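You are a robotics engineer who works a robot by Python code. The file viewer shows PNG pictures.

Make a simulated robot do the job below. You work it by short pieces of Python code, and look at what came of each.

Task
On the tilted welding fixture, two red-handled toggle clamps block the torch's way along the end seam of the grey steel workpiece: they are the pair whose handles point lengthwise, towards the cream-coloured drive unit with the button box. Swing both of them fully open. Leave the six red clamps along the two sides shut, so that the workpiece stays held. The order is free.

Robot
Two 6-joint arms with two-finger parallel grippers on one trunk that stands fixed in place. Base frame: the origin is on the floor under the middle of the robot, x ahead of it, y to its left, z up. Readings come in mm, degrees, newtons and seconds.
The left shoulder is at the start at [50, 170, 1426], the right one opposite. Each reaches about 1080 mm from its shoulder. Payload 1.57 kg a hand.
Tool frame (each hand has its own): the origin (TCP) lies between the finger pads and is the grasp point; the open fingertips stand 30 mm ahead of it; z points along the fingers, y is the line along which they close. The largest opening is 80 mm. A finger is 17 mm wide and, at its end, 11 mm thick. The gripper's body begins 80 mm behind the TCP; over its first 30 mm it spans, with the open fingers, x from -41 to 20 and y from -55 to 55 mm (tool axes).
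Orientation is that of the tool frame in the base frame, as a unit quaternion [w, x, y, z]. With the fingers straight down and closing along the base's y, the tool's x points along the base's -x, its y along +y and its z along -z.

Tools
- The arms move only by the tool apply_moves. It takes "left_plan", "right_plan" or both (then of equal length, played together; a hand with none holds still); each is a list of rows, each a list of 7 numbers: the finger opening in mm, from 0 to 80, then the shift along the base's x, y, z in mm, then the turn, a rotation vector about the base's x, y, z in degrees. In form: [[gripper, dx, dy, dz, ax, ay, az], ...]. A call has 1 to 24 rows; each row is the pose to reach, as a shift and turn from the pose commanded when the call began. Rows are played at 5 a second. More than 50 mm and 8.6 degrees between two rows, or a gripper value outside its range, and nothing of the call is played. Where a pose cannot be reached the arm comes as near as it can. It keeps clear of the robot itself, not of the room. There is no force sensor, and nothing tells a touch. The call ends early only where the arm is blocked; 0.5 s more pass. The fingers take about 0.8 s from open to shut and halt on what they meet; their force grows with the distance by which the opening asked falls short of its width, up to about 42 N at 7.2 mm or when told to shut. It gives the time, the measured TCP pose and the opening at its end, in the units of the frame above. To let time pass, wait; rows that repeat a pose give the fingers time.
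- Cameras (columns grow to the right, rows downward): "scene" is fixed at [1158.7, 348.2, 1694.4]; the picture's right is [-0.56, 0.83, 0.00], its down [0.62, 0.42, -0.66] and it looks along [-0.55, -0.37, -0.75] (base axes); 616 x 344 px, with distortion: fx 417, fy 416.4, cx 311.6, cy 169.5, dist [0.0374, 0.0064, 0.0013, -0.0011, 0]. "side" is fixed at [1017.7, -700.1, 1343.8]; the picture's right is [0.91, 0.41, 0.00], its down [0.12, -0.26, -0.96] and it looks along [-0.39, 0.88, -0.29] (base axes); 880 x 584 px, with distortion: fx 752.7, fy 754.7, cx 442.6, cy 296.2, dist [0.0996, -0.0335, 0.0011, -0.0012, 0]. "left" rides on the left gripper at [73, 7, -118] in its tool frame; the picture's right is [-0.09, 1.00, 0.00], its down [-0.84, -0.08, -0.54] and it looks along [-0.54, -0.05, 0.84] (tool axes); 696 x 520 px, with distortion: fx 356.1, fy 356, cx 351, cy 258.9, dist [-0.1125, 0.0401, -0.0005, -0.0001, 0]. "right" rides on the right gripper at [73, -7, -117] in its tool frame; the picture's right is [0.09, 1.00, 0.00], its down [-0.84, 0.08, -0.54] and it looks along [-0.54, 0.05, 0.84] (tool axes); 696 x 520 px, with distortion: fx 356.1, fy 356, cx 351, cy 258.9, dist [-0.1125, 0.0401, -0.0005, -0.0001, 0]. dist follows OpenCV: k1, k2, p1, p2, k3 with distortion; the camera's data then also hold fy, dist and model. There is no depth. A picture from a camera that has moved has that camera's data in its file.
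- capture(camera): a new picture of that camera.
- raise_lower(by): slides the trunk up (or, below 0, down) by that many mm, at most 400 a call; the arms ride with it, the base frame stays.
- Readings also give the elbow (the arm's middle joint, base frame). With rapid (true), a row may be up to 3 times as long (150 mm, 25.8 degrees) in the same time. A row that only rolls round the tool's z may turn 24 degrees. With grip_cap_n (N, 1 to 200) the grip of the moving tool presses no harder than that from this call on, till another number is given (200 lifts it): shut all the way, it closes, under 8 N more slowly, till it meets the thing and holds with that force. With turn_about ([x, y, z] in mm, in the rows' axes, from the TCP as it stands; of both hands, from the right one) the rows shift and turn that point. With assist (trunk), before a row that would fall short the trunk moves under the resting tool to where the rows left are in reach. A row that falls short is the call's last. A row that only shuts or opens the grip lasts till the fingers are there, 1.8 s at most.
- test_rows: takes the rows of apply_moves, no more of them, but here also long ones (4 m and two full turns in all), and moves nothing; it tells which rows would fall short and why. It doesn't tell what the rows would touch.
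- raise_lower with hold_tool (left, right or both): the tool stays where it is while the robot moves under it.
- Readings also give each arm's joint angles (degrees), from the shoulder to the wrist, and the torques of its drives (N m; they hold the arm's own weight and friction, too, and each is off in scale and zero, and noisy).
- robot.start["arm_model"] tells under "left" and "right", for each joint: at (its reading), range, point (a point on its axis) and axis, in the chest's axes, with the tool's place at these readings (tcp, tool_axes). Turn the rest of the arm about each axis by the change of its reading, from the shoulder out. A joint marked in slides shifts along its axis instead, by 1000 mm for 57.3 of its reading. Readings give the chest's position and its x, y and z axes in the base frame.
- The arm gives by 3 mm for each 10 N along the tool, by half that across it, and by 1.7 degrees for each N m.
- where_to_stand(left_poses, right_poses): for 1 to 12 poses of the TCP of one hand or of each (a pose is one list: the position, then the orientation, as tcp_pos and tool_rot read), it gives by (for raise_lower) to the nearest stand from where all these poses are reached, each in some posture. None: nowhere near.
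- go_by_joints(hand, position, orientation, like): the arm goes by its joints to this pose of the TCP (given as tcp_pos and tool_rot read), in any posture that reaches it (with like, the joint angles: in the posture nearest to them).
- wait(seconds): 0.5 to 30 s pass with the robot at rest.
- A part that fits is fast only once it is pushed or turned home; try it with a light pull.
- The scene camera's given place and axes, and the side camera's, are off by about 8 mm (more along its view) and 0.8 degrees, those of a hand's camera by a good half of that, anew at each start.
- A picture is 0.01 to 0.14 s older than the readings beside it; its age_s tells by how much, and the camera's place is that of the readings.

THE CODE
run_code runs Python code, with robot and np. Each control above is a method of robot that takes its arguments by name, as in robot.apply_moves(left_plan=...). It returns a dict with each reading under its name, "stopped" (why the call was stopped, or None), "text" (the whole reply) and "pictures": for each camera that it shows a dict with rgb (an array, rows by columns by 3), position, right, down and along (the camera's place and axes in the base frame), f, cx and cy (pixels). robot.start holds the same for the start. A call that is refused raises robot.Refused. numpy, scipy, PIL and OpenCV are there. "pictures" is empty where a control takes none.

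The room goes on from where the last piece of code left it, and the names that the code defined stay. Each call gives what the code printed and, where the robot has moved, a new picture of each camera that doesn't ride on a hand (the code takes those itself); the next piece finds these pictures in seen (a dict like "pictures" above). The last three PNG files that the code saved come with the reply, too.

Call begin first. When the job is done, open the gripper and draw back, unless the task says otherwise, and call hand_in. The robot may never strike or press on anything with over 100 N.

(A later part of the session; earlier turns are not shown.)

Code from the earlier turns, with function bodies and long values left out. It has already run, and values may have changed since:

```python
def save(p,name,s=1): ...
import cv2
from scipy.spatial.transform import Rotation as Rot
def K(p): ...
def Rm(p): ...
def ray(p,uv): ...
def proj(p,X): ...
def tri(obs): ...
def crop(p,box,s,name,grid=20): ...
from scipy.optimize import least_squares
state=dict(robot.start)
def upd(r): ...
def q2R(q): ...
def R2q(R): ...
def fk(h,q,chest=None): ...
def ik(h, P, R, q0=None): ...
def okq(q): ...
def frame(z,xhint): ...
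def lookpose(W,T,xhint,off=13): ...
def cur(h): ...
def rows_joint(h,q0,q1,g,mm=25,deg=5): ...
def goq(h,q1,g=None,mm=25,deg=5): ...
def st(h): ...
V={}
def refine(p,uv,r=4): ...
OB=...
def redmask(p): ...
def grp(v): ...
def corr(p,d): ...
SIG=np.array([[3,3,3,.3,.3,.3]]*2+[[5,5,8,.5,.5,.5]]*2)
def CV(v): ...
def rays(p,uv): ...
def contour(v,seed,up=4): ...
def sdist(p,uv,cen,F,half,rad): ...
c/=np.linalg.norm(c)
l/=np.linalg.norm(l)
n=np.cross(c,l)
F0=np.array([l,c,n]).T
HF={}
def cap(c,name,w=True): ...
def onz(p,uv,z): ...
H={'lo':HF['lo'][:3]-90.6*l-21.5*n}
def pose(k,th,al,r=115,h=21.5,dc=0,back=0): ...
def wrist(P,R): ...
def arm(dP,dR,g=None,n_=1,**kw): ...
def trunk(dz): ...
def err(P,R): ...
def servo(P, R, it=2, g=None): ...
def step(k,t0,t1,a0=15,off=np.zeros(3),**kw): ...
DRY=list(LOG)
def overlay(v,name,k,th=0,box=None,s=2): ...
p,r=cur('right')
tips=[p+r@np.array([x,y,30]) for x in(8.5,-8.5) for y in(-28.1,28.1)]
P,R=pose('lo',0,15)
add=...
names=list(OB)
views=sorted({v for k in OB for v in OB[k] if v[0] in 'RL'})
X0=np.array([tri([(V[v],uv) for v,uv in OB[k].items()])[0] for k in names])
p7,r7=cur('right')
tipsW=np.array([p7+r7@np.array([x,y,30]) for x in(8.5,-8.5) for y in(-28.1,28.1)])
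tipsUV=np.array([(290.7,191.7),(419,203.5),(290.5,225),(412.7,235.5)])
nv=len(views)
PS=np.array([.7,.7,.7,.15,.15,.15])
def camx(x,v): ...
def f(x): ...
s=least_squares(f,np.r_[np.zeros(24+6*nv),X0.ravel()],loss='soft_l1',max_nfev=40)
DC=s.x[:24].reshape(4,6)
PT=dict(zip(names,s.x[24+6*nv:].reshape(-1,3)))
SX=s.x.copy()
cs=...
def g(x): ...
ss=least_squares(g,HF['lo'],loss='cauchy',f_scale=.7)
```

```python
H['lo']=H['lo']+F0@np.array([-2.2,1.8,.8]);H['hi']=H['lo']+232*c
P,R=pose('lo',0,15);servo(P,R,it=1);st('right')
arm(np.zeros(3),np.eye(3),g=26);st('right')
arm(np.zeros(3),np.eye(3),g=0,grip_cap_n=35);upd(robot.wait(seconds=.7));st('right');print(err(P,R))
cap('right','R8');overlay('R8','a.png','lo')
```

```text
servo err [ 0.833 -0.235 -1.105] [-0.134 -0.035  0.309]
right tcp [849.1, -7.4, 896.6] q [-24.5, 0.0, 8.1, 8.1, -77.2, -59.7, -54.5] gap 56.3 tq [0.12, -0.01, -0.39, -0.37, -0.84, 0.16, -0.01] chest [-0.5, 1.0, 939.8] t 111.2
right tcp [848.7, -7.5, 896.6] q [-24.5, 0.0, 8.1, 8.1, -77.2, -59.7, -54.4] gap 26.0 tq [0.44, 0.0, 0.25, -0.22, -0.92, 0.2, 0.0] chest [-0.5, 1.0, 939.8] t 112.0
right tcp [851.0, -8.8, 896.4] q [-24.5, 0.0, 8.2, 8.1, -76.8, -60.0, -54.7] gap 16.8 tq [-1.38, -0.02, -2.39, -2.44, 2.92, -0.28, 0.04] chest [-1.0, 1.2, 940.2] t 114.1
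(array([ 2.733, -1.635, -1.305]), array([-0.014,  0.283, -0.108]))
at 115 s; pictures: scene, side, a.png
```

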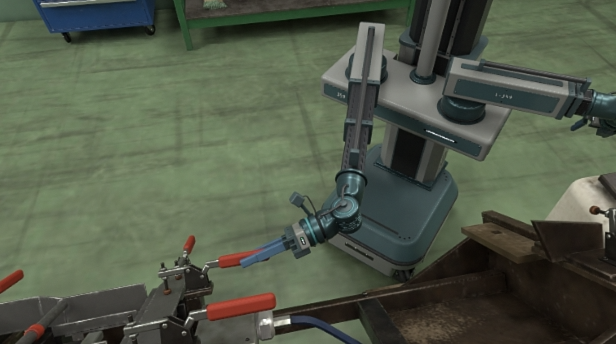

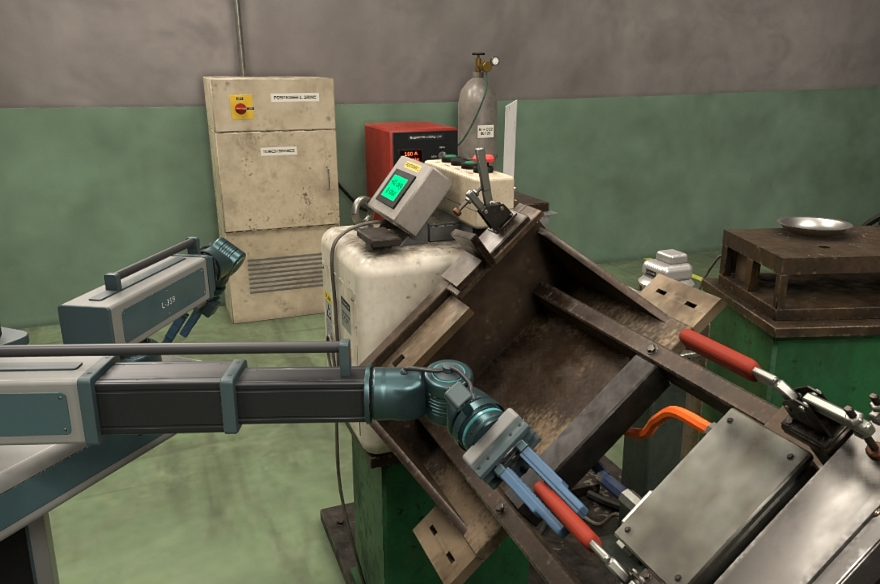

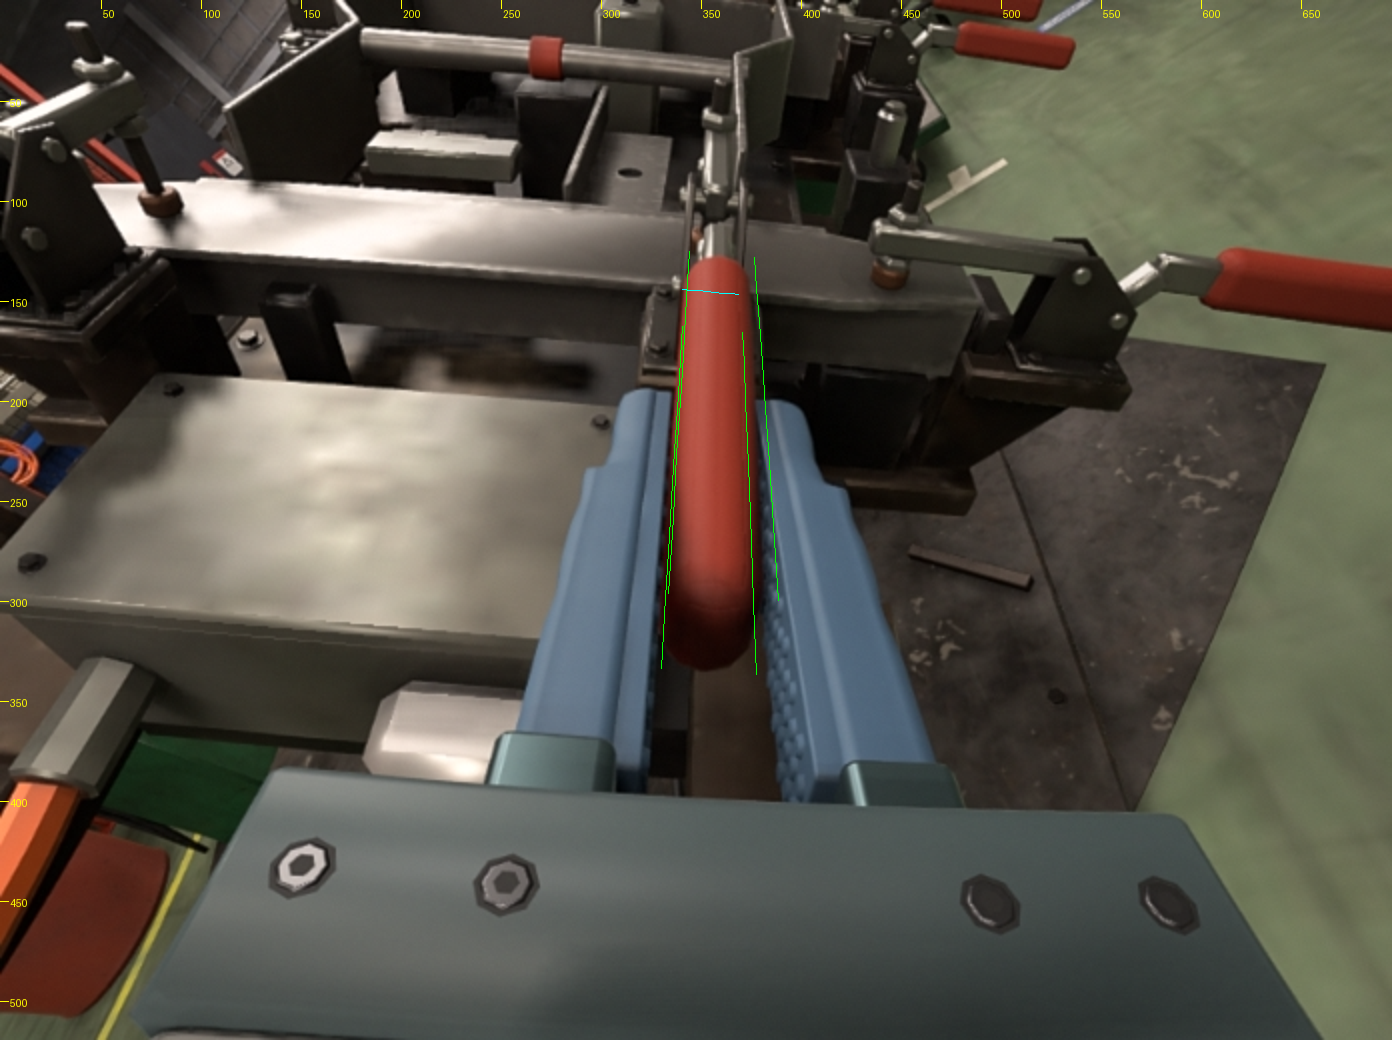

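```python
def jac(q):
    J=[];P0,R0_=fk('right',q)
    for i in (0,2,3,4,5,6):
        d=np.array(q,float);d[i]+=.01;P1,R1_=fk('right',d)
        J.append(np.r_[(P1-P0)/1000,Rot.from_matrix(R1_@R0_.T).as_rotvec()]/np.radians(.01))
    return np.array(J),R0_
# gravity model from the rehearsal
A_=[];b_=[]
for k,t,ep,er,tq,q in DRY:
    J,R_=jac(q);gv=np.array([0,0,1.])
    for j,i in((3,4),(4,5),(5,6)):
        A_.append([J[j,3:]@np.cross(R_[:,a],gv) for a in range(3)]+[j==3,j==4,j==5]);b_.append(tq[i])
GM=np.linalg.lstsq(np.array(A_,float),b_,rcond=None)[0];print(GM,np.std(np.array(A_,float)@GM-b_))
def force():
    q=state['right_joint angles'];tq=np.array(state['right_joint torques'])[[0,2,3,4,5,6]];J,R_=jac(q)
    for j in(3,4,5): tq[j]-=J[j,3:]@np.cross(R_@GM[:3],[0,0,1.])+GM[j]
    W=1/np.array([.35,.6,.6,.12,.12,.05])
    A=np.vstack([J*W[:,None],np.c_[np.zeros((3,3)),np.eye(3)/.25]])
    w=np.linalg.lstsq(A,np.r_[tq*W,0,0,0],rcond=None)[0]
    return w[:3],w[3:]   # force that the hand puts on the handle
def rep(tag,th):
    Fo,M=force();t=np.radians(th);g_=115*(np.cos(t)*l+np.sin(t)*n)+21.5*(-np.sin(t)*l+np.cos(t)*n);e=g_/np.linalg.norm(g_);m=np.cross(c,e)
    v=np.array([Fo@m,Fo@c,Fo@e])
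    print(tag,'F tan,c,rad',np.round(v,1),'Mc %.2f'%(M@c),state['right_joint torques'],'gap',state['right_finger_gap'],state['right_tcp_pos'])
    return v
rep('now',0)
trunk(1.5);rep('up1.5',0)
trunk(1.5);rep('up3',0)
```

```text
[-0.073  0.051  0.953 -0.005  0.078 -0.059] 0.03944442613210307
now F tan,c,rad [-13.8 -13.6   0.3] Mc 0.11 [-1.41, -0.01, -2.41, -2.32, 2.92, -0.28, 0.03] gap 16.8 [851.0, -8.8, 896.4]
up1.5 F tan,c,rad [-1.2  0.1  0.9] Mc 0.10 [-1.15, -0.02, 0.24, 0.27, -0.54, 0.56, 0.04] gap 16.8 [851.0, -8.8, 896.4]
up3 F tan,c,rad [ 9.4 12.7  0.1] Mc 0.22 [-0.62, 0.01, 3.63, 3.69, -3.52, 1.68, 0.11] gap 16.8 [850.8, -9.1, 896.8]
at 116 s; pictures: scene, side
```

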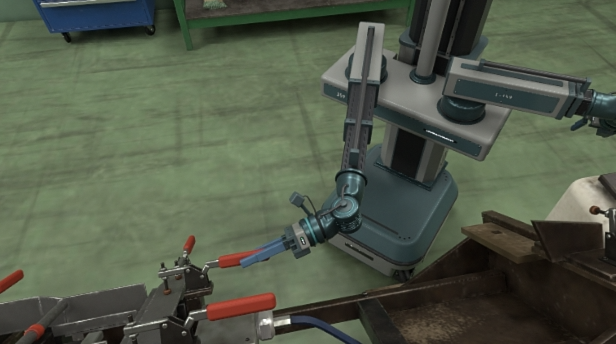

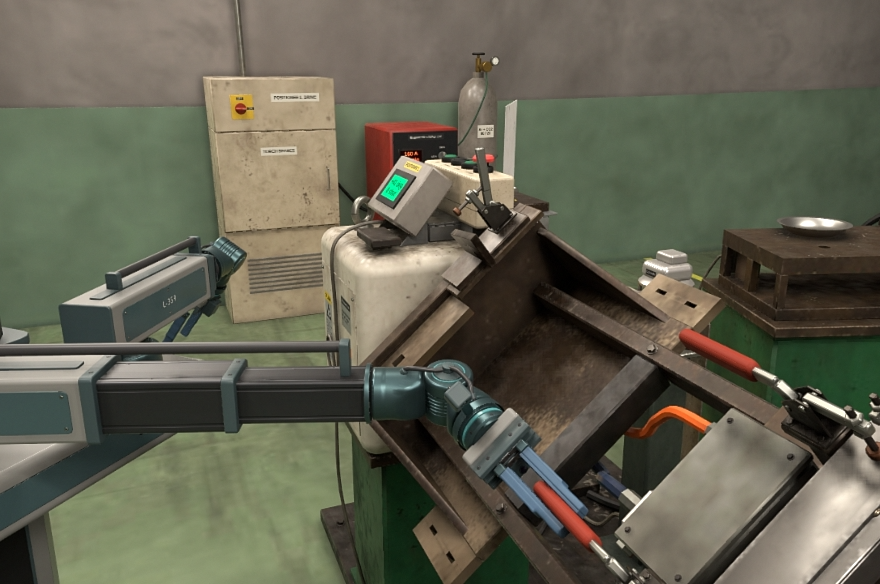

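```python
TH={'lo':0.,'hi':0.};FL=[]
def fvec(th):
    Fo,M=force();t=np.radians(th);g_=115*(np.cos(t)*l+np.sin(t)*n)+21.5*(-np.sin(t)*l+np.cos(t)*n);e=g_/np.linalg.norm(g_);m=np.cross(c,e)
    return np.array([Fo@m,Fo@c,Fo@e]),e,m,M@c
CORR=np.zeros(3)
def swing(k,upto,a0=15,lim=45,dzmax=3.,dtmax=1.2,gain=.03,alpha=None,verbose=1):
    global CORR
    al=alpha or (lambda t:a0+t)
    i=0
    while TH[k]<upto-1e-6:
        t0=TH[k];P0,R0_=pose(k,t0,al(t0));Pa,Ra=pose(k,t0+1,al(t0+1))
        rate=abs(wrist(Pa,Ra)[2]-wrist(P0,R0_)[2]);t1=min(upto,t0+min(dtmax,dzmax/max(rate,1e-3)))
        P1,R1_=pose(k,t1,al(t1));P1=P1+CORR;dz=wrist(P1,R1_)[2]-wrist(P0,R0_)[2]
        r=arm(P1-P0-[0,0,dz],R1_@R0_.T);va=fvec(t1)[0]
        if r['stopped']: return 'stopped'
        if abs(dz)>=.05:
            try:
                r=trunk(dz)
            except robot.Refused as ex: print('refused',dz,ex)
        vb,e,m,Mc=fvec(t1);TH[k]=t1;av=(va+vb)/2
        CORR=-np.clip(gain*av[1],-.5,.5)*c-np.clip(2*gain*av[2],-.7,.7)*e
        p,R_=cur('right');d=(p-H[k])@F0;ang=np.degrees(np.arctan2(d[2],d[0])-np.arctan2(21.5,115))
        FL.append((k,t1,ang,va,vb))
        if i%verbose==0 or np.abs(av).max()>25: print(f'{t1:5.1f} meas {ang:5.1f} r {np.hypot(d[0],d[2]):5.1f} c {d[1]:4.1f}',np.round(va),np.round(vb),'avg',np.round(av,1),'Mc %.2f'%Mc,state['right_finger_gap'])
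        i+=1
        if r['stopped'] or max(np.linalg.norm(va),np.linalg.norm(vb))>lim+15 or abs(av[0])>lim: return 'force'
    return 'ok'
print(swing('lo',8))
cap('right','R9');overlay('R9','a.png','lo',TH['lo'])
```

```text
0.7 meas   0.6 r 115.4 c -0.4 [ 8.  8. -1.] [ 8. 12.  1.] avg [ 7.9  9.6 -0.1] Mc 0.04 16.8
  1.4 meas   2.1 r 114.5 c -0.6 [ 6.  6. -1.] [3. 6. 0.] avg [ 4.5  6.1 -0.5] Mc 0.06 16.8
  2.1 meas   3.1 r 115.8 c  0.3 [ 1.  1. -2.] [10. 11.  1.] avg [ 5.3  6.1 -0.5] Mc 0.03 16.8
  2.8 meas   2.8 r 114.9 c -0.7 [ 8.  8. -1.] [12. 13.  0.] avg [10.2 10.5 -0.3] Mc 0.04 16.8
  3.5 meas   3.6 r 115.6 c -0.3 [10.  6.  0.] [10. 10. -1.] avg [ 9.8  8.1 -0.4] Mc 0.10 16.8
  4.2 meas   4.6 r 115.0 c  0.1 [ 9.  5. -0.] [11. 12. -1.] avg [ 9.6  8.2 -0.8] Mc 0.01 16.8
  4.9 meas   5.6 r 115.4 c -0.1 [ 6.  3. -1.] [ 8.  5. -1.] avg [ 7.2  4.1 -0.8] Mc 0.07 16.8
  5.7 meas   6.2 r 115.3 c -1.3 [ 6.  1. -1.] [ 8.  6. -1.] avg [ 6.8  3.6 -0.9] Mc 0.05 16.8
  6.4 meas   6.6 r 115.0 c -0.2 [ 5.  0. -1.] [ 7.  4. -0.] avg [ 5.9  2.2 -0.6] Mc 0.03 16.8
  7.1 meas   7.7 r 114.9 c -0.9 [ 5.  0. -1.] [ 5.  1. -0.] avg [ 5.   0.7 -0.5] Mc 0.01 16.8
  7.8 meas   8.3 r 115.3 c -0.5 [ 4. -5.  1.] [5. 2. 0.] avg [ 4.6 -1.1  0.5] Mc -0.05 16.8
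  8.0 meas   8.3 r 115.3 c -0.5 [5. 1. 0.] [5. 2. 1.] avg [4.9 1.8 0.8] Mc -0.14 16.8
ok
at 129 s; pictures: scene, side, a.png
```

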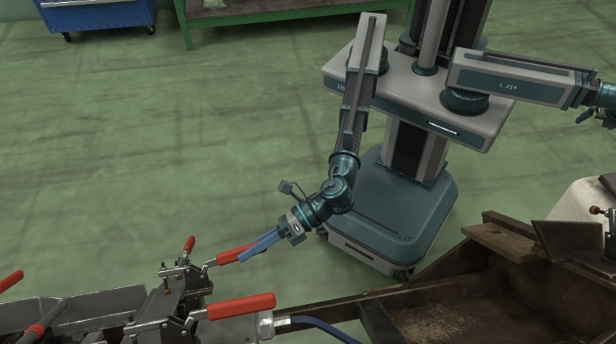

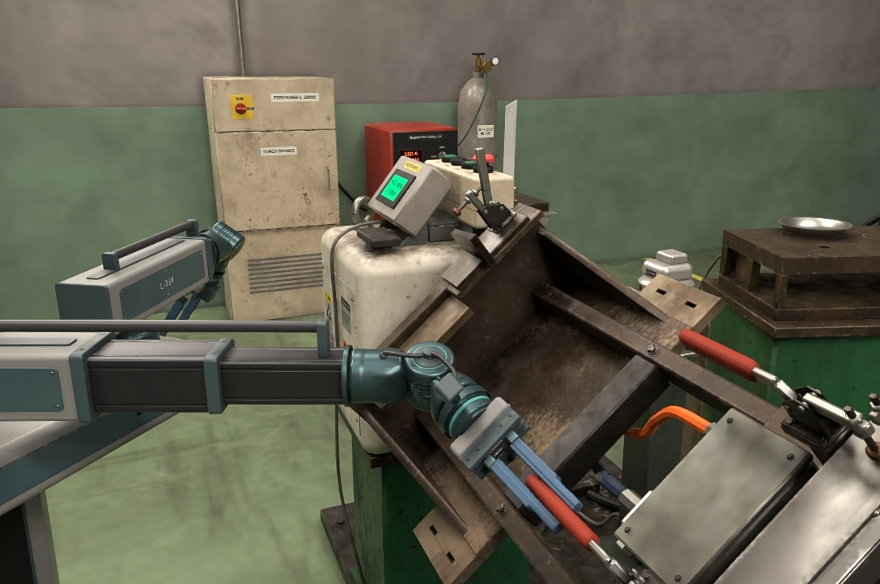

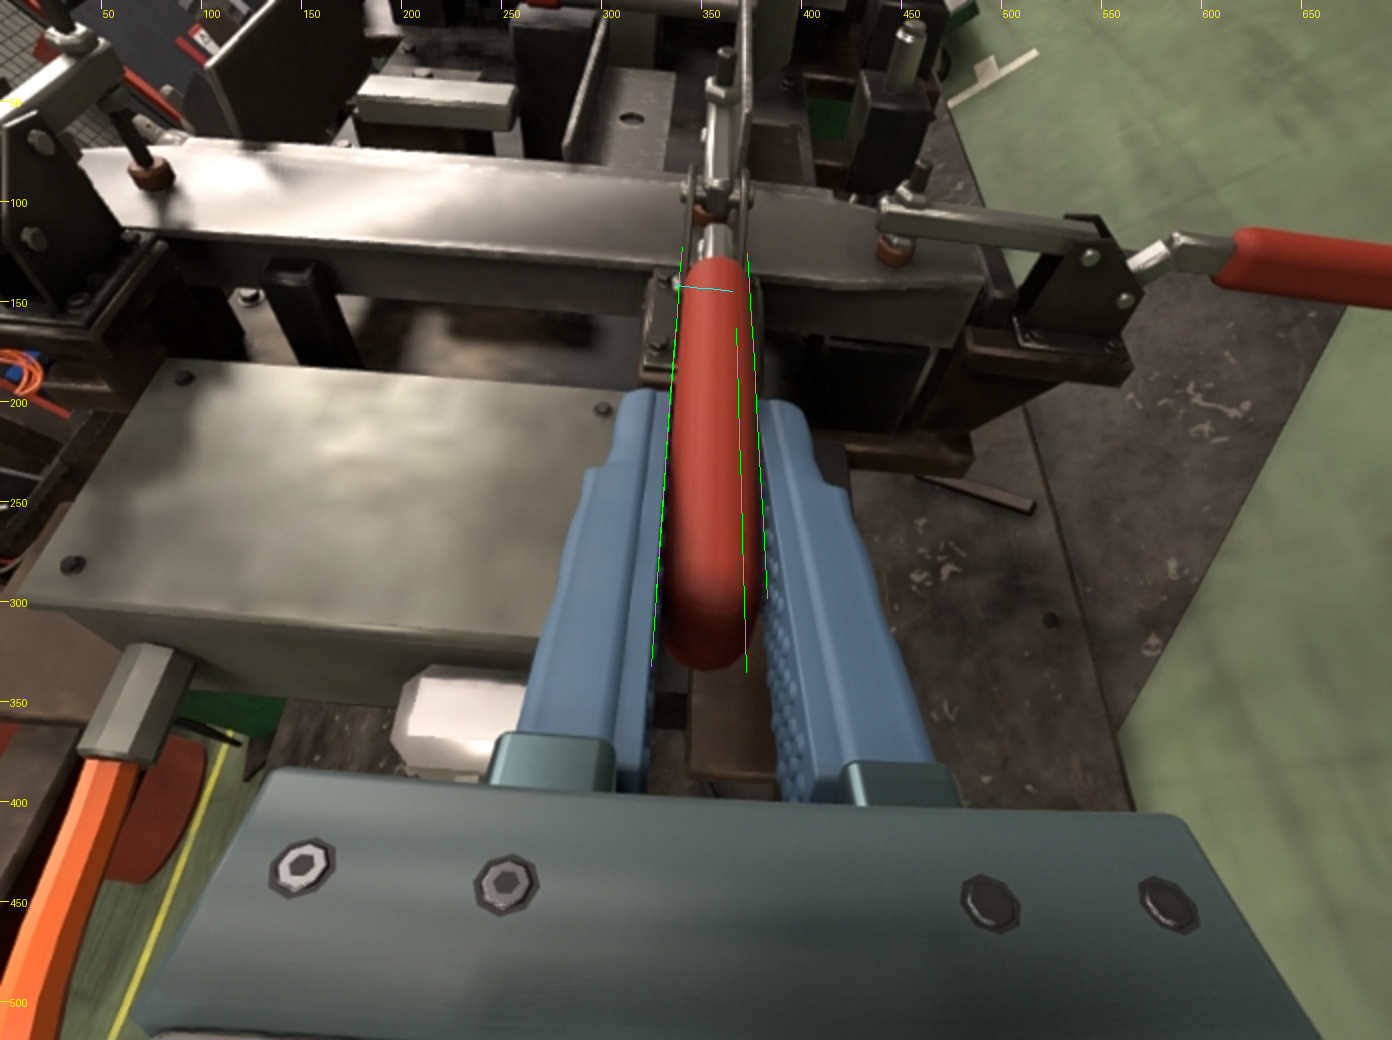

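```python
print(swing('lo',45,lim=20,dzmax=3.5,verbose=2))
cap('right','R10');overlay('R10','a.png','lo',TH['lo'])
```

```text
8.9 meas   9.0 r 116.0 c -0.5 [-0. -9.  0.] [ 3. -1.  3.] avg [ 1.5 -5.   1.5] Mc -0.10 16.8
 10.6 meas  10.9 r 115.0 c -0.4 [ 0. -6. -1.] [ 4. -2.  1.] avg [ 2. -4. -0.] Mc 0.04 16.8
 12.3 meas  12.7 r 115.5 c -0.8 [ 1. -6. -1.] [ 4. -2.  1.] avg [ 2.4 -4.   0.1] Mc 0.02 16.8
 14.1 meas  14.6 r 115.1 c -0.8 [ 1. -7.  0.] [4. 2. 0.] avg [ 2.3 -2.6  0.3] Mc 0.04 16.8
 15.9 meas  16.3 r 115.7 c -1.3 [ 1. -4. -0.] [4. 2. 0.] avg [ 2.6 -1.  -0.1] Mc 0.08 16.8
 17.7 meas  18.3 r 115.5 c -1.6 [ 1. -3. -0.] [6. 7. 3.] avg [3.4 2.  1.6] Mc -0.10 16.8
 19.6 meas  19.7 r 116.2 c -0.4 [ 2. -2.  1.] [6. 6. 1.] avg [4.1 1.7 0.9] Mc 0.06 16.8
 21.5 meas  22.4 r 115.9 c -1.2 [ 3. -3.  1.] [5. 1. 2.] avg [ 4.1 -0.8  1.4] Mc 0.07 16.8
 23.5 meas  24.0 r 115.6 c -1.1 [ 3. -2.  1.] [7. 6. 2.] avg [5.  1.7 1.5] Mc 0.08 16.8
 25.5 meas  25.7 r 114.9 c -1.2 [ 2. -1. -0.] [5. 4. 1.] avg [3.2 1.5 0.5] Mc 0.08 16.8
 27.5 meas  27.9 r 114.9 c -1.7 [ 3. -1. -1.] [6. 8. 4.] avg [4.4 3.7 1.5] Mc -0.22 16.8
 29.7 meas  31.1 r 114.4 c -0.7 [ 2. -2. -1.] [9. 9. 4.] avg [5.4 3.4 1.3] Mc -0.04 16.8
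 31.9 meas  32.4 r 115.6 c -1.3 [ 3. -2. -1.] [ 9. 10.  5.] avg [5.8 3.9 2. ] Mc -0.22 16.8
 34.2 meas  34.7 r 116.2 c -1.1 [ 3. -4. -2.] [7. 4. 3.] avg [5.2 0.1 0.4] Mc 0.06 16.8
 36.6 meas  37.2 r 115.1 c -1.0 [ 3. -5. -0.] [10.  8.  6.] avg [6.6 1.5 2.9] Mc -0.23 16.8
 39.0 meas  39.3 r 115.3 c -2.1 [ 3. -4. -1.] [10.  7.  6.] avg [6.4 1.5 2.4] Mc 0.02 16.8
 41.4 meas  42.7 r 114.3 c -1.1 [ 3. -5. -1.] [9. 6. 6.] avg [6.4 0.4 2.6] Mc -0.15 16.8
 43.8 meas  44.4 r 115.9 c -1.2 [ 4. -3.  0.] [9. 8. 8.] avg [6.8 2.7 4.3] Mc -0.16 16.8
 45.0 meas  46.1 r 115.5 c -1.9 [10.  9.  9.] [10.  9.  9.] avg [10.1  9.2  9. ] Mc -0.12 16.8
ok
at 173 s; pictures: scene, side, a.png
```

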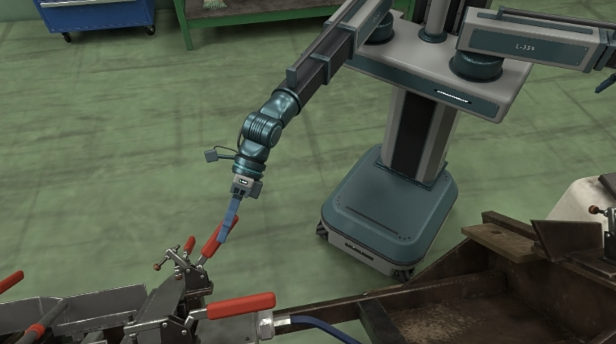

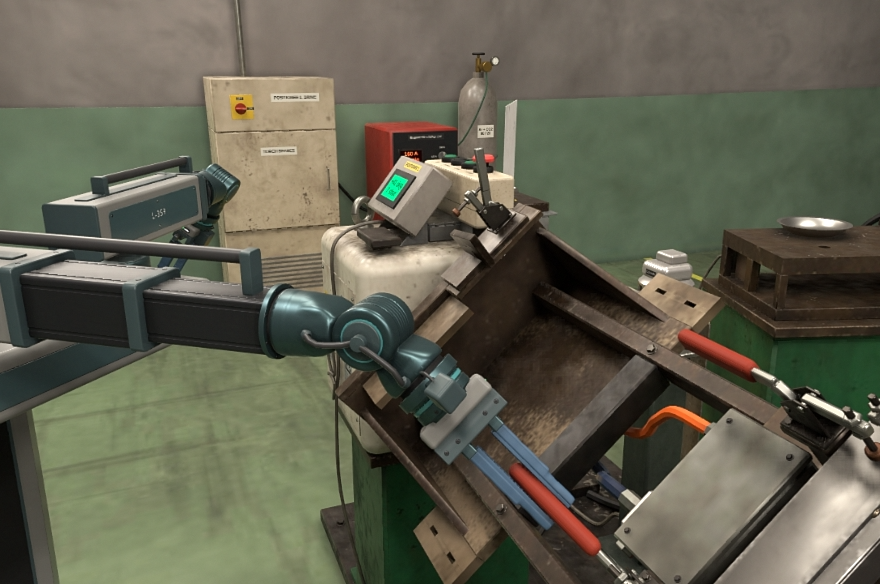

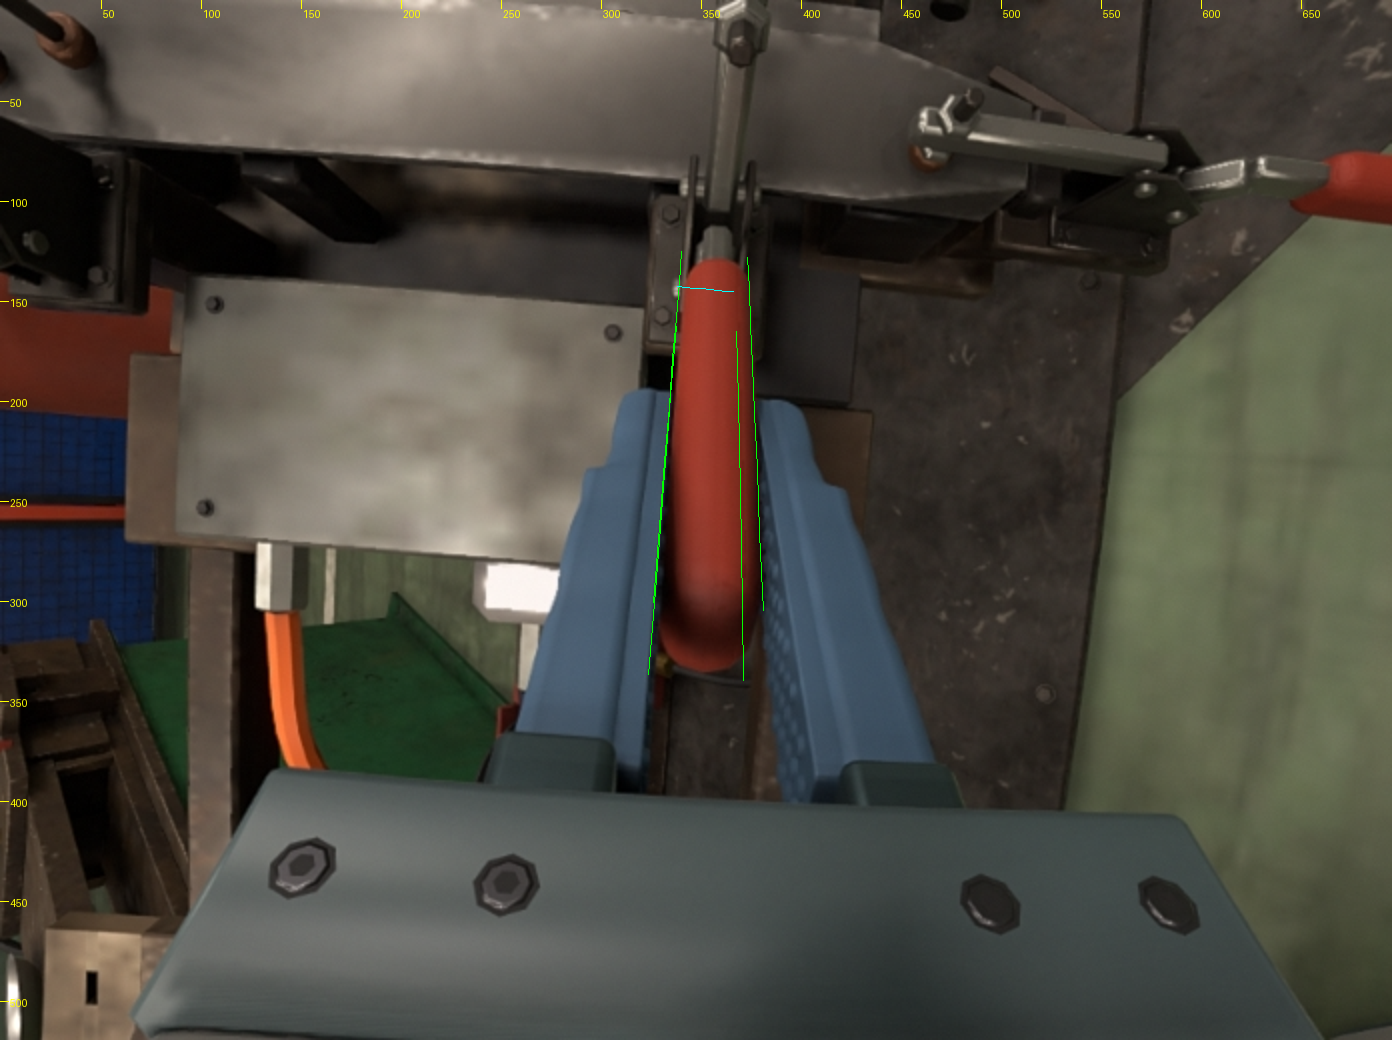

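```python
print(swing('lo',72,lim=17,dzmax=3,dtmax=1.0,verbose=1))
cap('right','R11');overlay('R11','a.png','lo',TH['lo'])
cap('scene','sc1');overlay('sc1','b.png','lo',TH['lo'],box=(110,160,300,344),s=5)
```

```text
46.0 meas  46.7 r 114.5 c -0.8 [6. 2. 2.] [10.  8.  6.] avg [7.7 4.8 3.8] Mc -0.10 16.8
 47.0 meas  47.5 r 115.1 c -1.7 [ 4. -1. -1.] [7. 5. 4.] avg [5.9 1.6 1.9] Mc -0.05 16.8
 48.0 meas  48.6 r 115.5 c -1.8 [ 5. -4. -2.] [8. 3. 3.] avg [ 6.6 -0.4  0.9] Mc -0.10 16.8
 49.0 meas  49.9 r 115.2 c -0.8 [ 4. -6. -4.] [8. 2. 2.] avg [ 6.3 -2.1 -0.8] Mc 0.02 16.8
 50.0 meas  50.5 r 114.2 c -2.9 [ 5. -1. -0.] [10.  8.  8.] avg [7.5 3.6 4.1] Mc -0.11 16.8
 51.0 meas  52.0 r 114.9 c -3.4 [ 5. -1.  0.] [9. 8. 6.] avg [7.2 3.3 3.4] Mc -0.01 16.8
 52.0 meas  53.3 r 114.5 c -0.7 [ 4. -2. -0.] [9. 6. 6.] avg [6.8 1.9 2.8] Mc -0.03 16.8
 53.0 meas  53.0 r 114.8 c -2.2 [ 5. -2.  1.] [ 5. -3.  1.] avg [ 5.1 -2.5  1.1] Mc -0.15 16.8
 54.0 meas  55.0 r 115.5 c -2.9 [6. 1. 2.] [8. 7. 7.] avg [7.1 3.9 4.5] Mc -0.24 16.8
 55.0 meas  55.6 r 115.3 c -2.3 [ 6. -2. -1.] [8. 6. 6.] avg [7.  1.7 2.5] Mc -0.13 16.8
 56.0 meas  56.7 r 115.4 c -1.7 [ 5. -3. -0.] [7. 3. 5.] avg [6.1 0.  2.6] Mc -0.14 16.8
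 57.0 meas  57.2 r 115.3 c -2.1 [ 5. -3.  0.] [7. 1. 5.] avg [ 5.9 -0.8  2.5] Mc 0.00 16.8
 58.0 meas  59.0 r 114.7 c -2.1 [7. 1. 3.] [8. 8. 9.] avg [7.8 4.3 5.9] Mc -0.15 16.8
 59.0 meas  58.8 r 114.7 c -2.6 [6. 0. 3.] [ 5. -0.  3.] avg [ 5.4 -0.   3. ] Mc -0.17 16.8
 60.0 meas  59.1 r 114.7 c -2.6 [12.  7.  8.] [13.  9.  9.] avg [12.8  8.3  8.7] Mc 0.03 16.8
 61.0 meas  59.7 r 114.6 c -2.6 [19. 17. 11.] [21. 22. 17.] avg [19.8 19.6 14.2] Mc -0.10 16.7
force
at 193 s; pictures: scene, side, a.png, b.png
```

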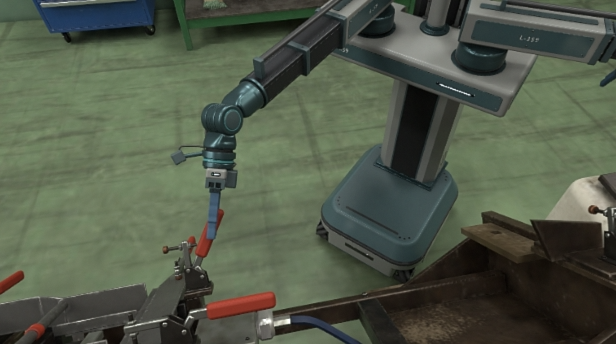

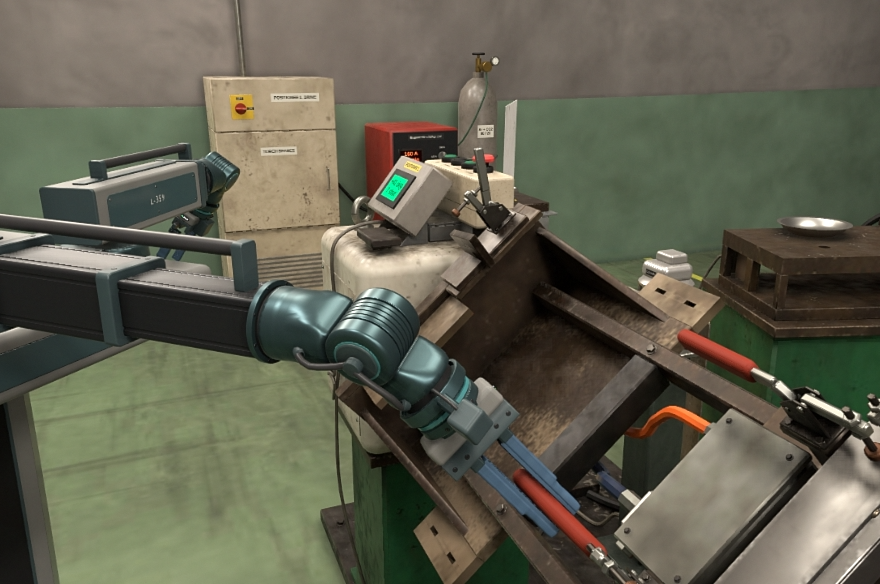

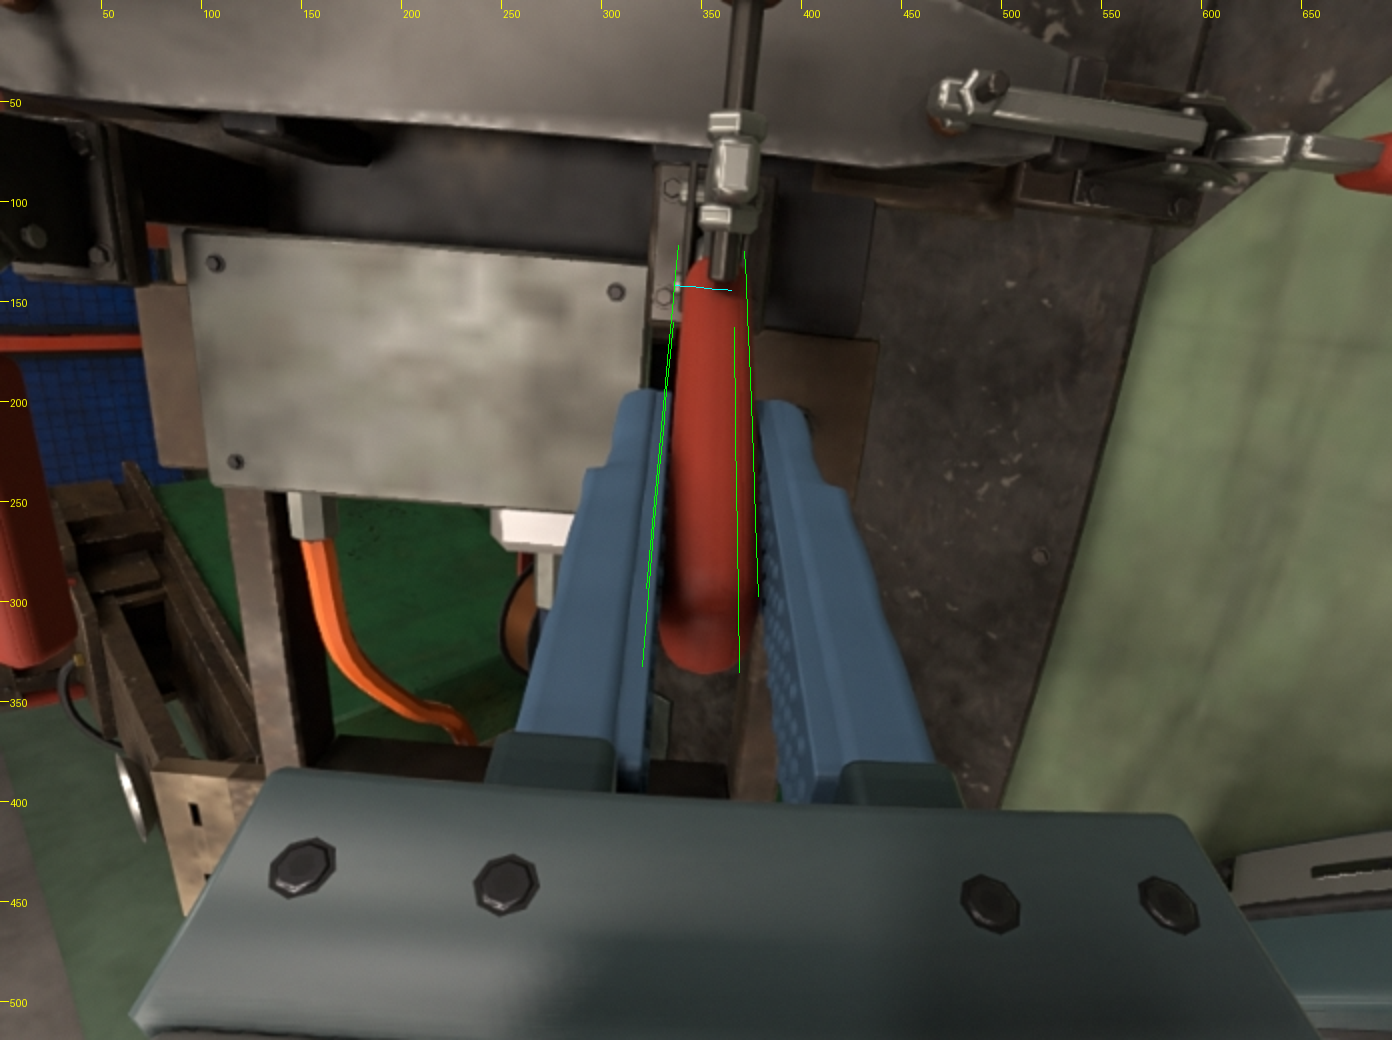

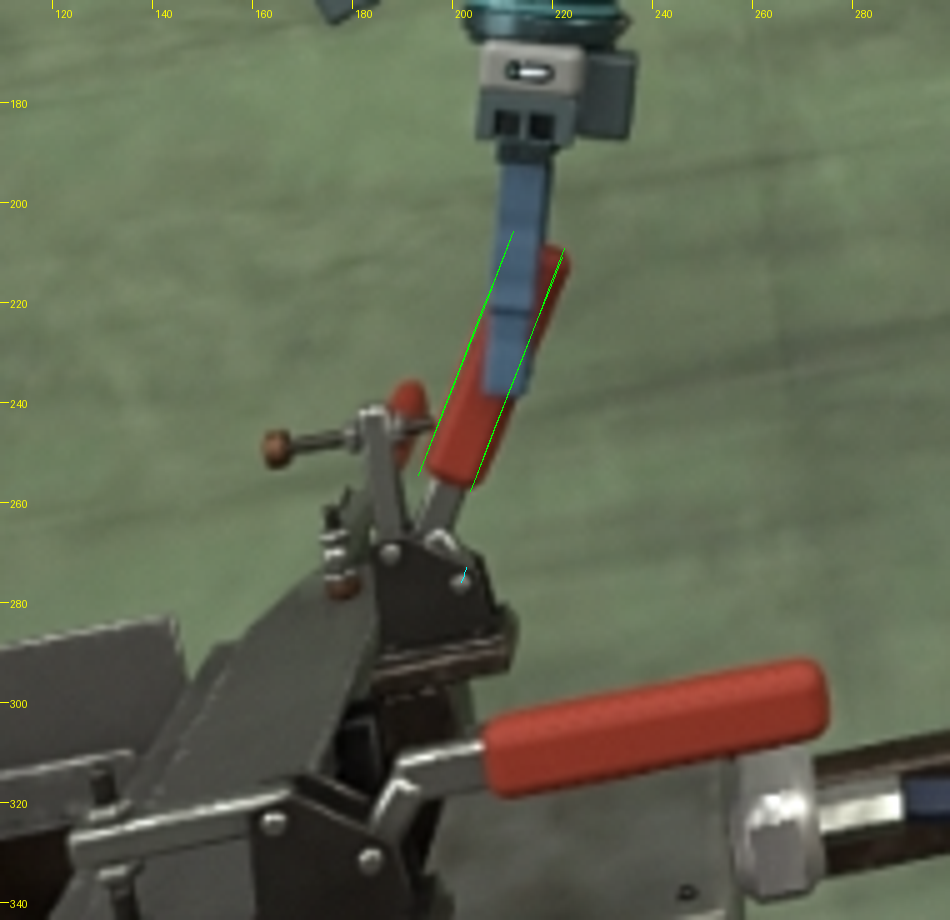

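```python
def back1(k,t1,a0=15):
    t0=TH[k];P0,R0_=pose(k,t0,a0+t0);P1,R1_=pose(k,t1,a0+t1);dz=wrist(P1,R1_)[2]-wrist(P0,R0_)[2]
    trunk(dz);arm(P1-P0-[0,0,dz],R1_@R0_.T);TH[k]=t1;print(fvec(t1)[0])
back1('lo',60)
arm(np.zeros(3),np.eye(3),g=56);upd(robot.wait(seconds=.5));st('right')
def retreat(d,steps):
    d=np.array(d)/steps
    for i in range(steps):
        trunk(d[2]);arm([d[0],d[1],0],np.eye(3))
        print(np.round(force()[0],1),end=' ')
P,R=pose('lo',60,75)
retreat(-R[:,2]*90,7);st('right')
cap('right','R12');overlay('R12','a.png','lo',59)
cap('scene','sc2');overlay('sc2','b.png','lo',59,box=(110,160,300,344),s=5)
print(proj(CV('sc2'),[PT['loB']-10*c,PT['loB']-10*c+50*n]))
cap('side','sd2');crop(V['sd2'],(360,140,470,250),8,'c.png',0)
```

```text
[17.054 22.266 15.788]
right tcp [862.6, -106.8, 966.2] q [-0.1, 0.0, 7.7, 7.7, 21.6, -49.6, -137.4] gap 55.8 tq [0.23, 0.01, -0.08, 0.09, 0.27, 0.64, -0.01] chest [-0.1, 0.7, 1123.5] t 195.1
[-0.1 -0.4  0.5] [-0.6 -0.4  1. ] [-0.2  0.1  0. ] [-0.4 -0.4  1.8] [-0.2  0.5  1.3] [0.2 0.5 0.3] [ 0.5 -0.2 -0.2] right tcp [807.0, -129.8, 1031.5] q [2.1, 0.0, 6.1, 6.1, 23.4, -50.3, -140.1] gap 55.8 tq [0.12, -0.02, 0.53, 0.44, 0.32, 0.6, -0.04] chest [0.9, 0.4, 1186.9] t 205.6
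[[188.299 268.381]
 [184.473 245.524]]
at 207 s; pictures: scene, side, a.png, b.png, c.png
```

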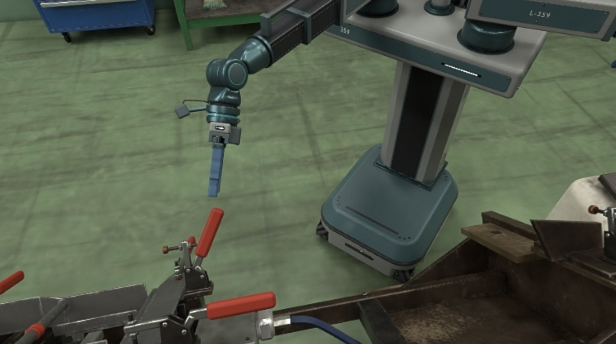

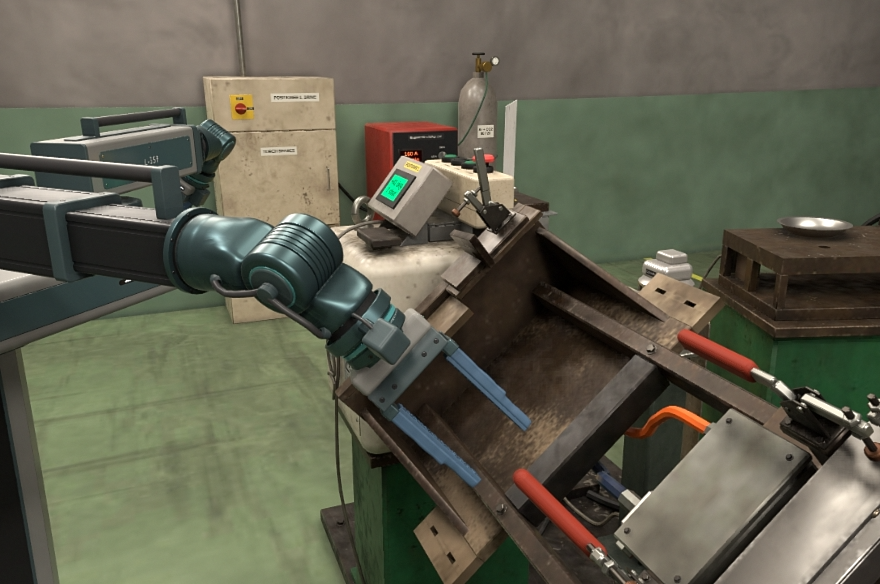

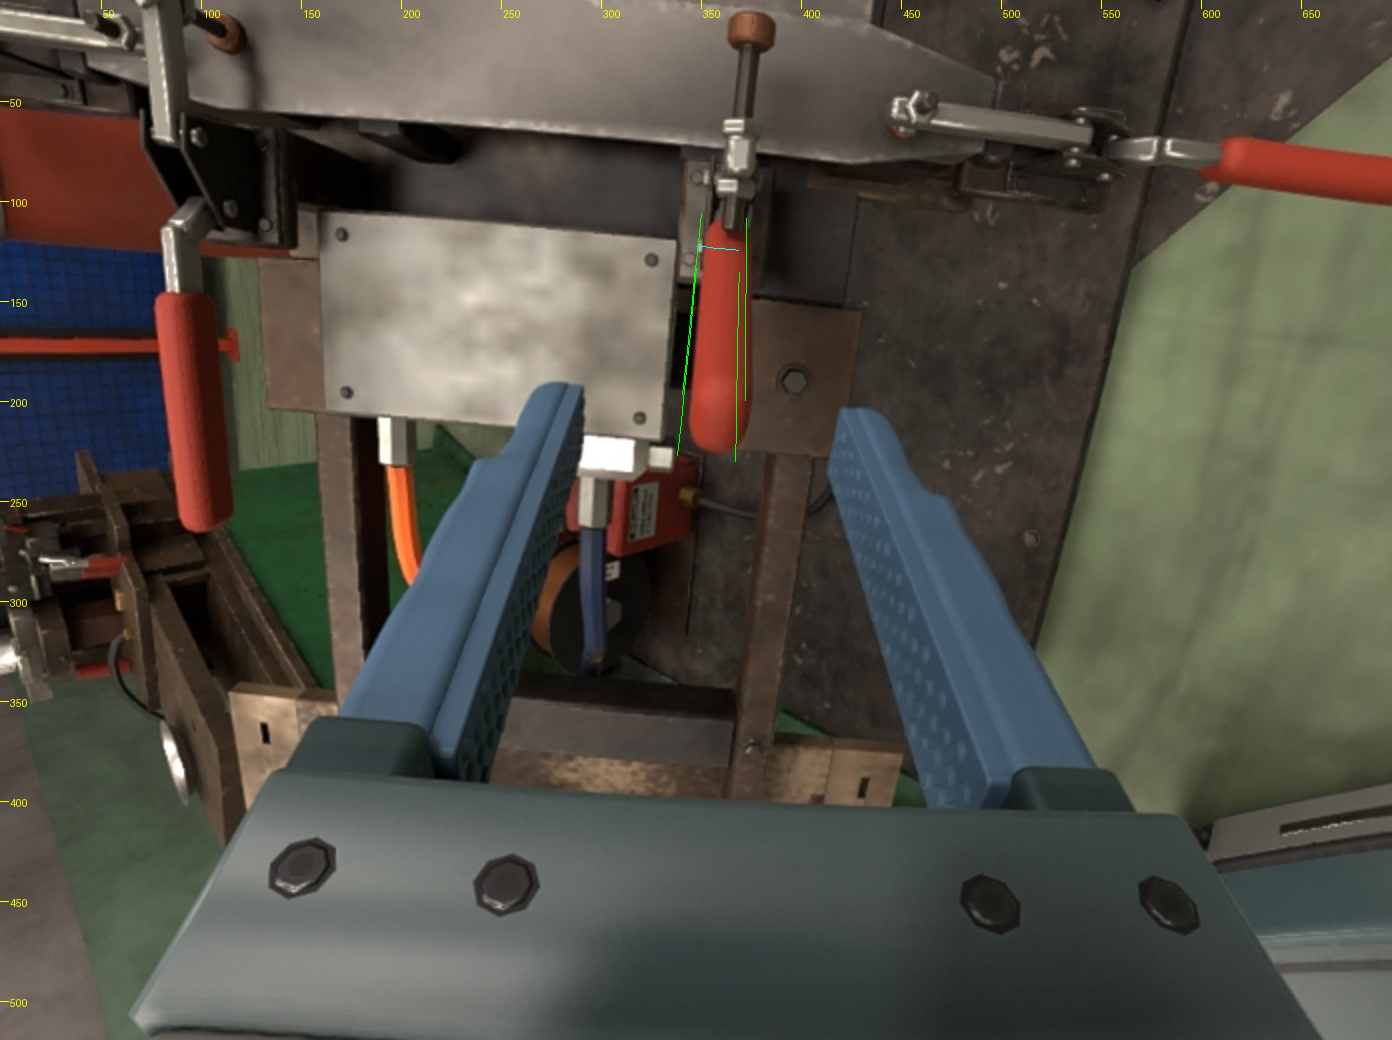

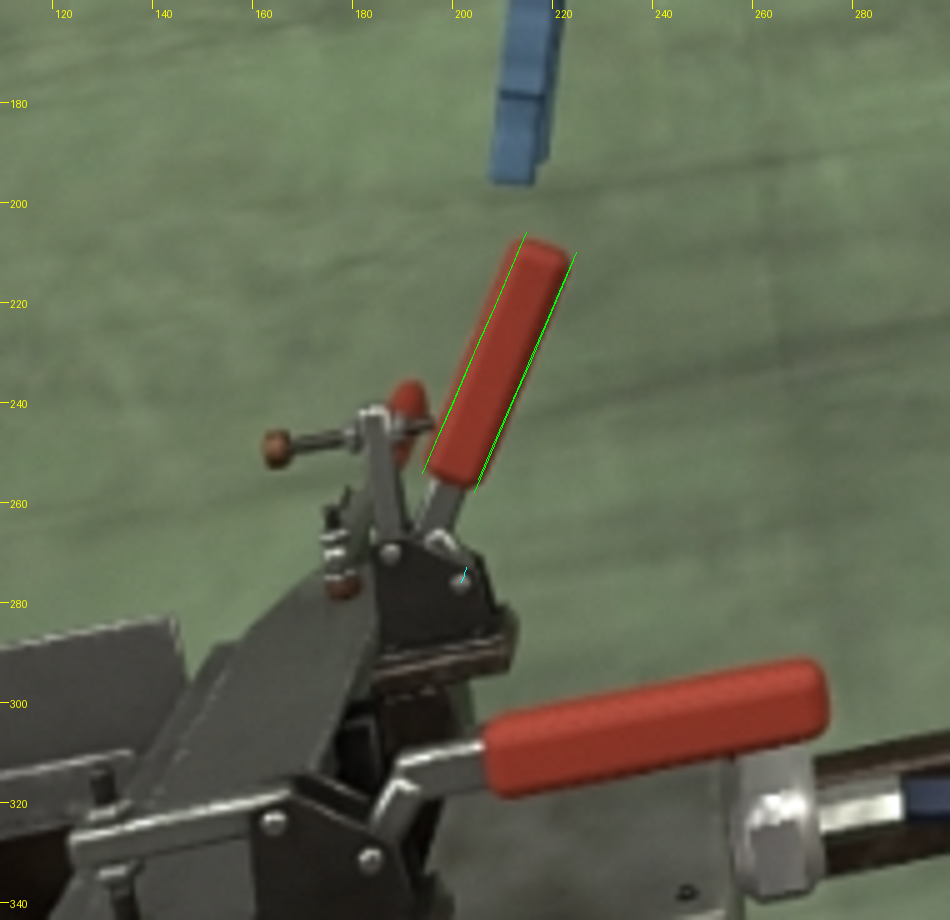

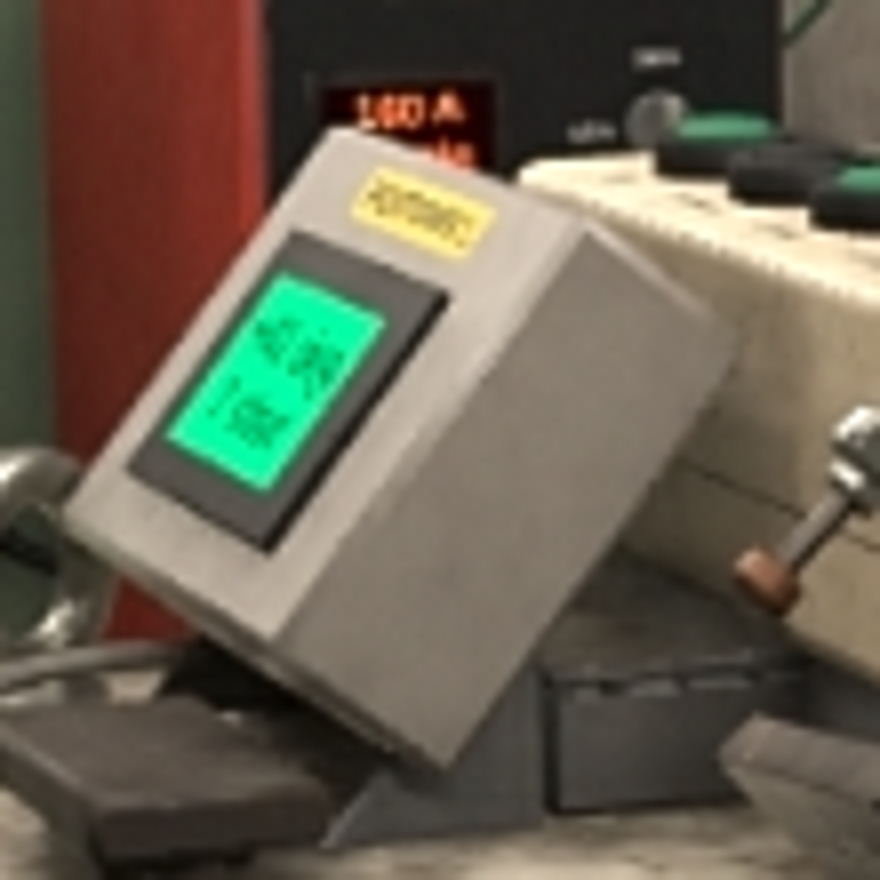

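```python
def track(a,b,pts,w=21):
    ga=cv2.cvtColor(V[a]['rgb'],cv2.COLOR_RGB2GRAY);gb=cv2.cvtColor(V[b]['rgb'],cv2.COLOR_RGB2GRAY)
    p=np.array(pts,np.float32).reshape(-1,1,2);q,stt,_=cv2.calcOpticalFlowPyrLK(ga,gb,p,None,winSize=(w,w),maxLevel=1)
    return (q-p)[:,0]
def fixmove(sdn,scn):
    ks=['A','B','C','D','bolt1','bolt2'];X=np.array([PT[k] for k in ks])
    d1=track('sd0',sdn,[OB[k]['sd0'] for k in ks],15)
    Xs=np.array([PT['loH'],PT['D']]);d2=track('sc0',scn,proj(CV('sc0'),Xs),9)
    print(d1,d2,'ref',track('sd0',sdn,[(240,107),(812,222)]))
    def g(x):
        Rr=Rot.from_rotvec(l*np.radians(x[0]));o=H['lo']+x[1]*c+x[2]*n
        return np.r_[(proj(CV('sd0'),Rr.apply(X-o)+o)-proj(CV('sd0'),X)-d1).ravel(),(x[1]-116)/100,(x[2]+60)/100]
    s_=least_squares(g,[0.1,116,-60],loss='soft_l1',f_scale=.3);print(s_.x,s_.fun);return s_.x
FM=fixmove('sd2','sc2')
```

```text
[[-0.772  1.417]
 [-0.63   1.124]
 [-1.195  0.571]
 [-0.994  0.286]
 [ 0.302  0.74 ]
 [-0.708 -0.216]] [[ 0.026 -0.049]
 [-0.143 -0.814]] ref [[ 0.001 -0.003]
 [ 0.002  0.001]]
[  -0.525  107.035 -191.216] [ 0.255 -0.128  0.166  0.05  -0.025 -0.12  -0.131  0.098  0.134  0.06   0.051 -0.129 -0.09  -1.312]
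at 207 s; pictures: none, as the robot has not moved
```

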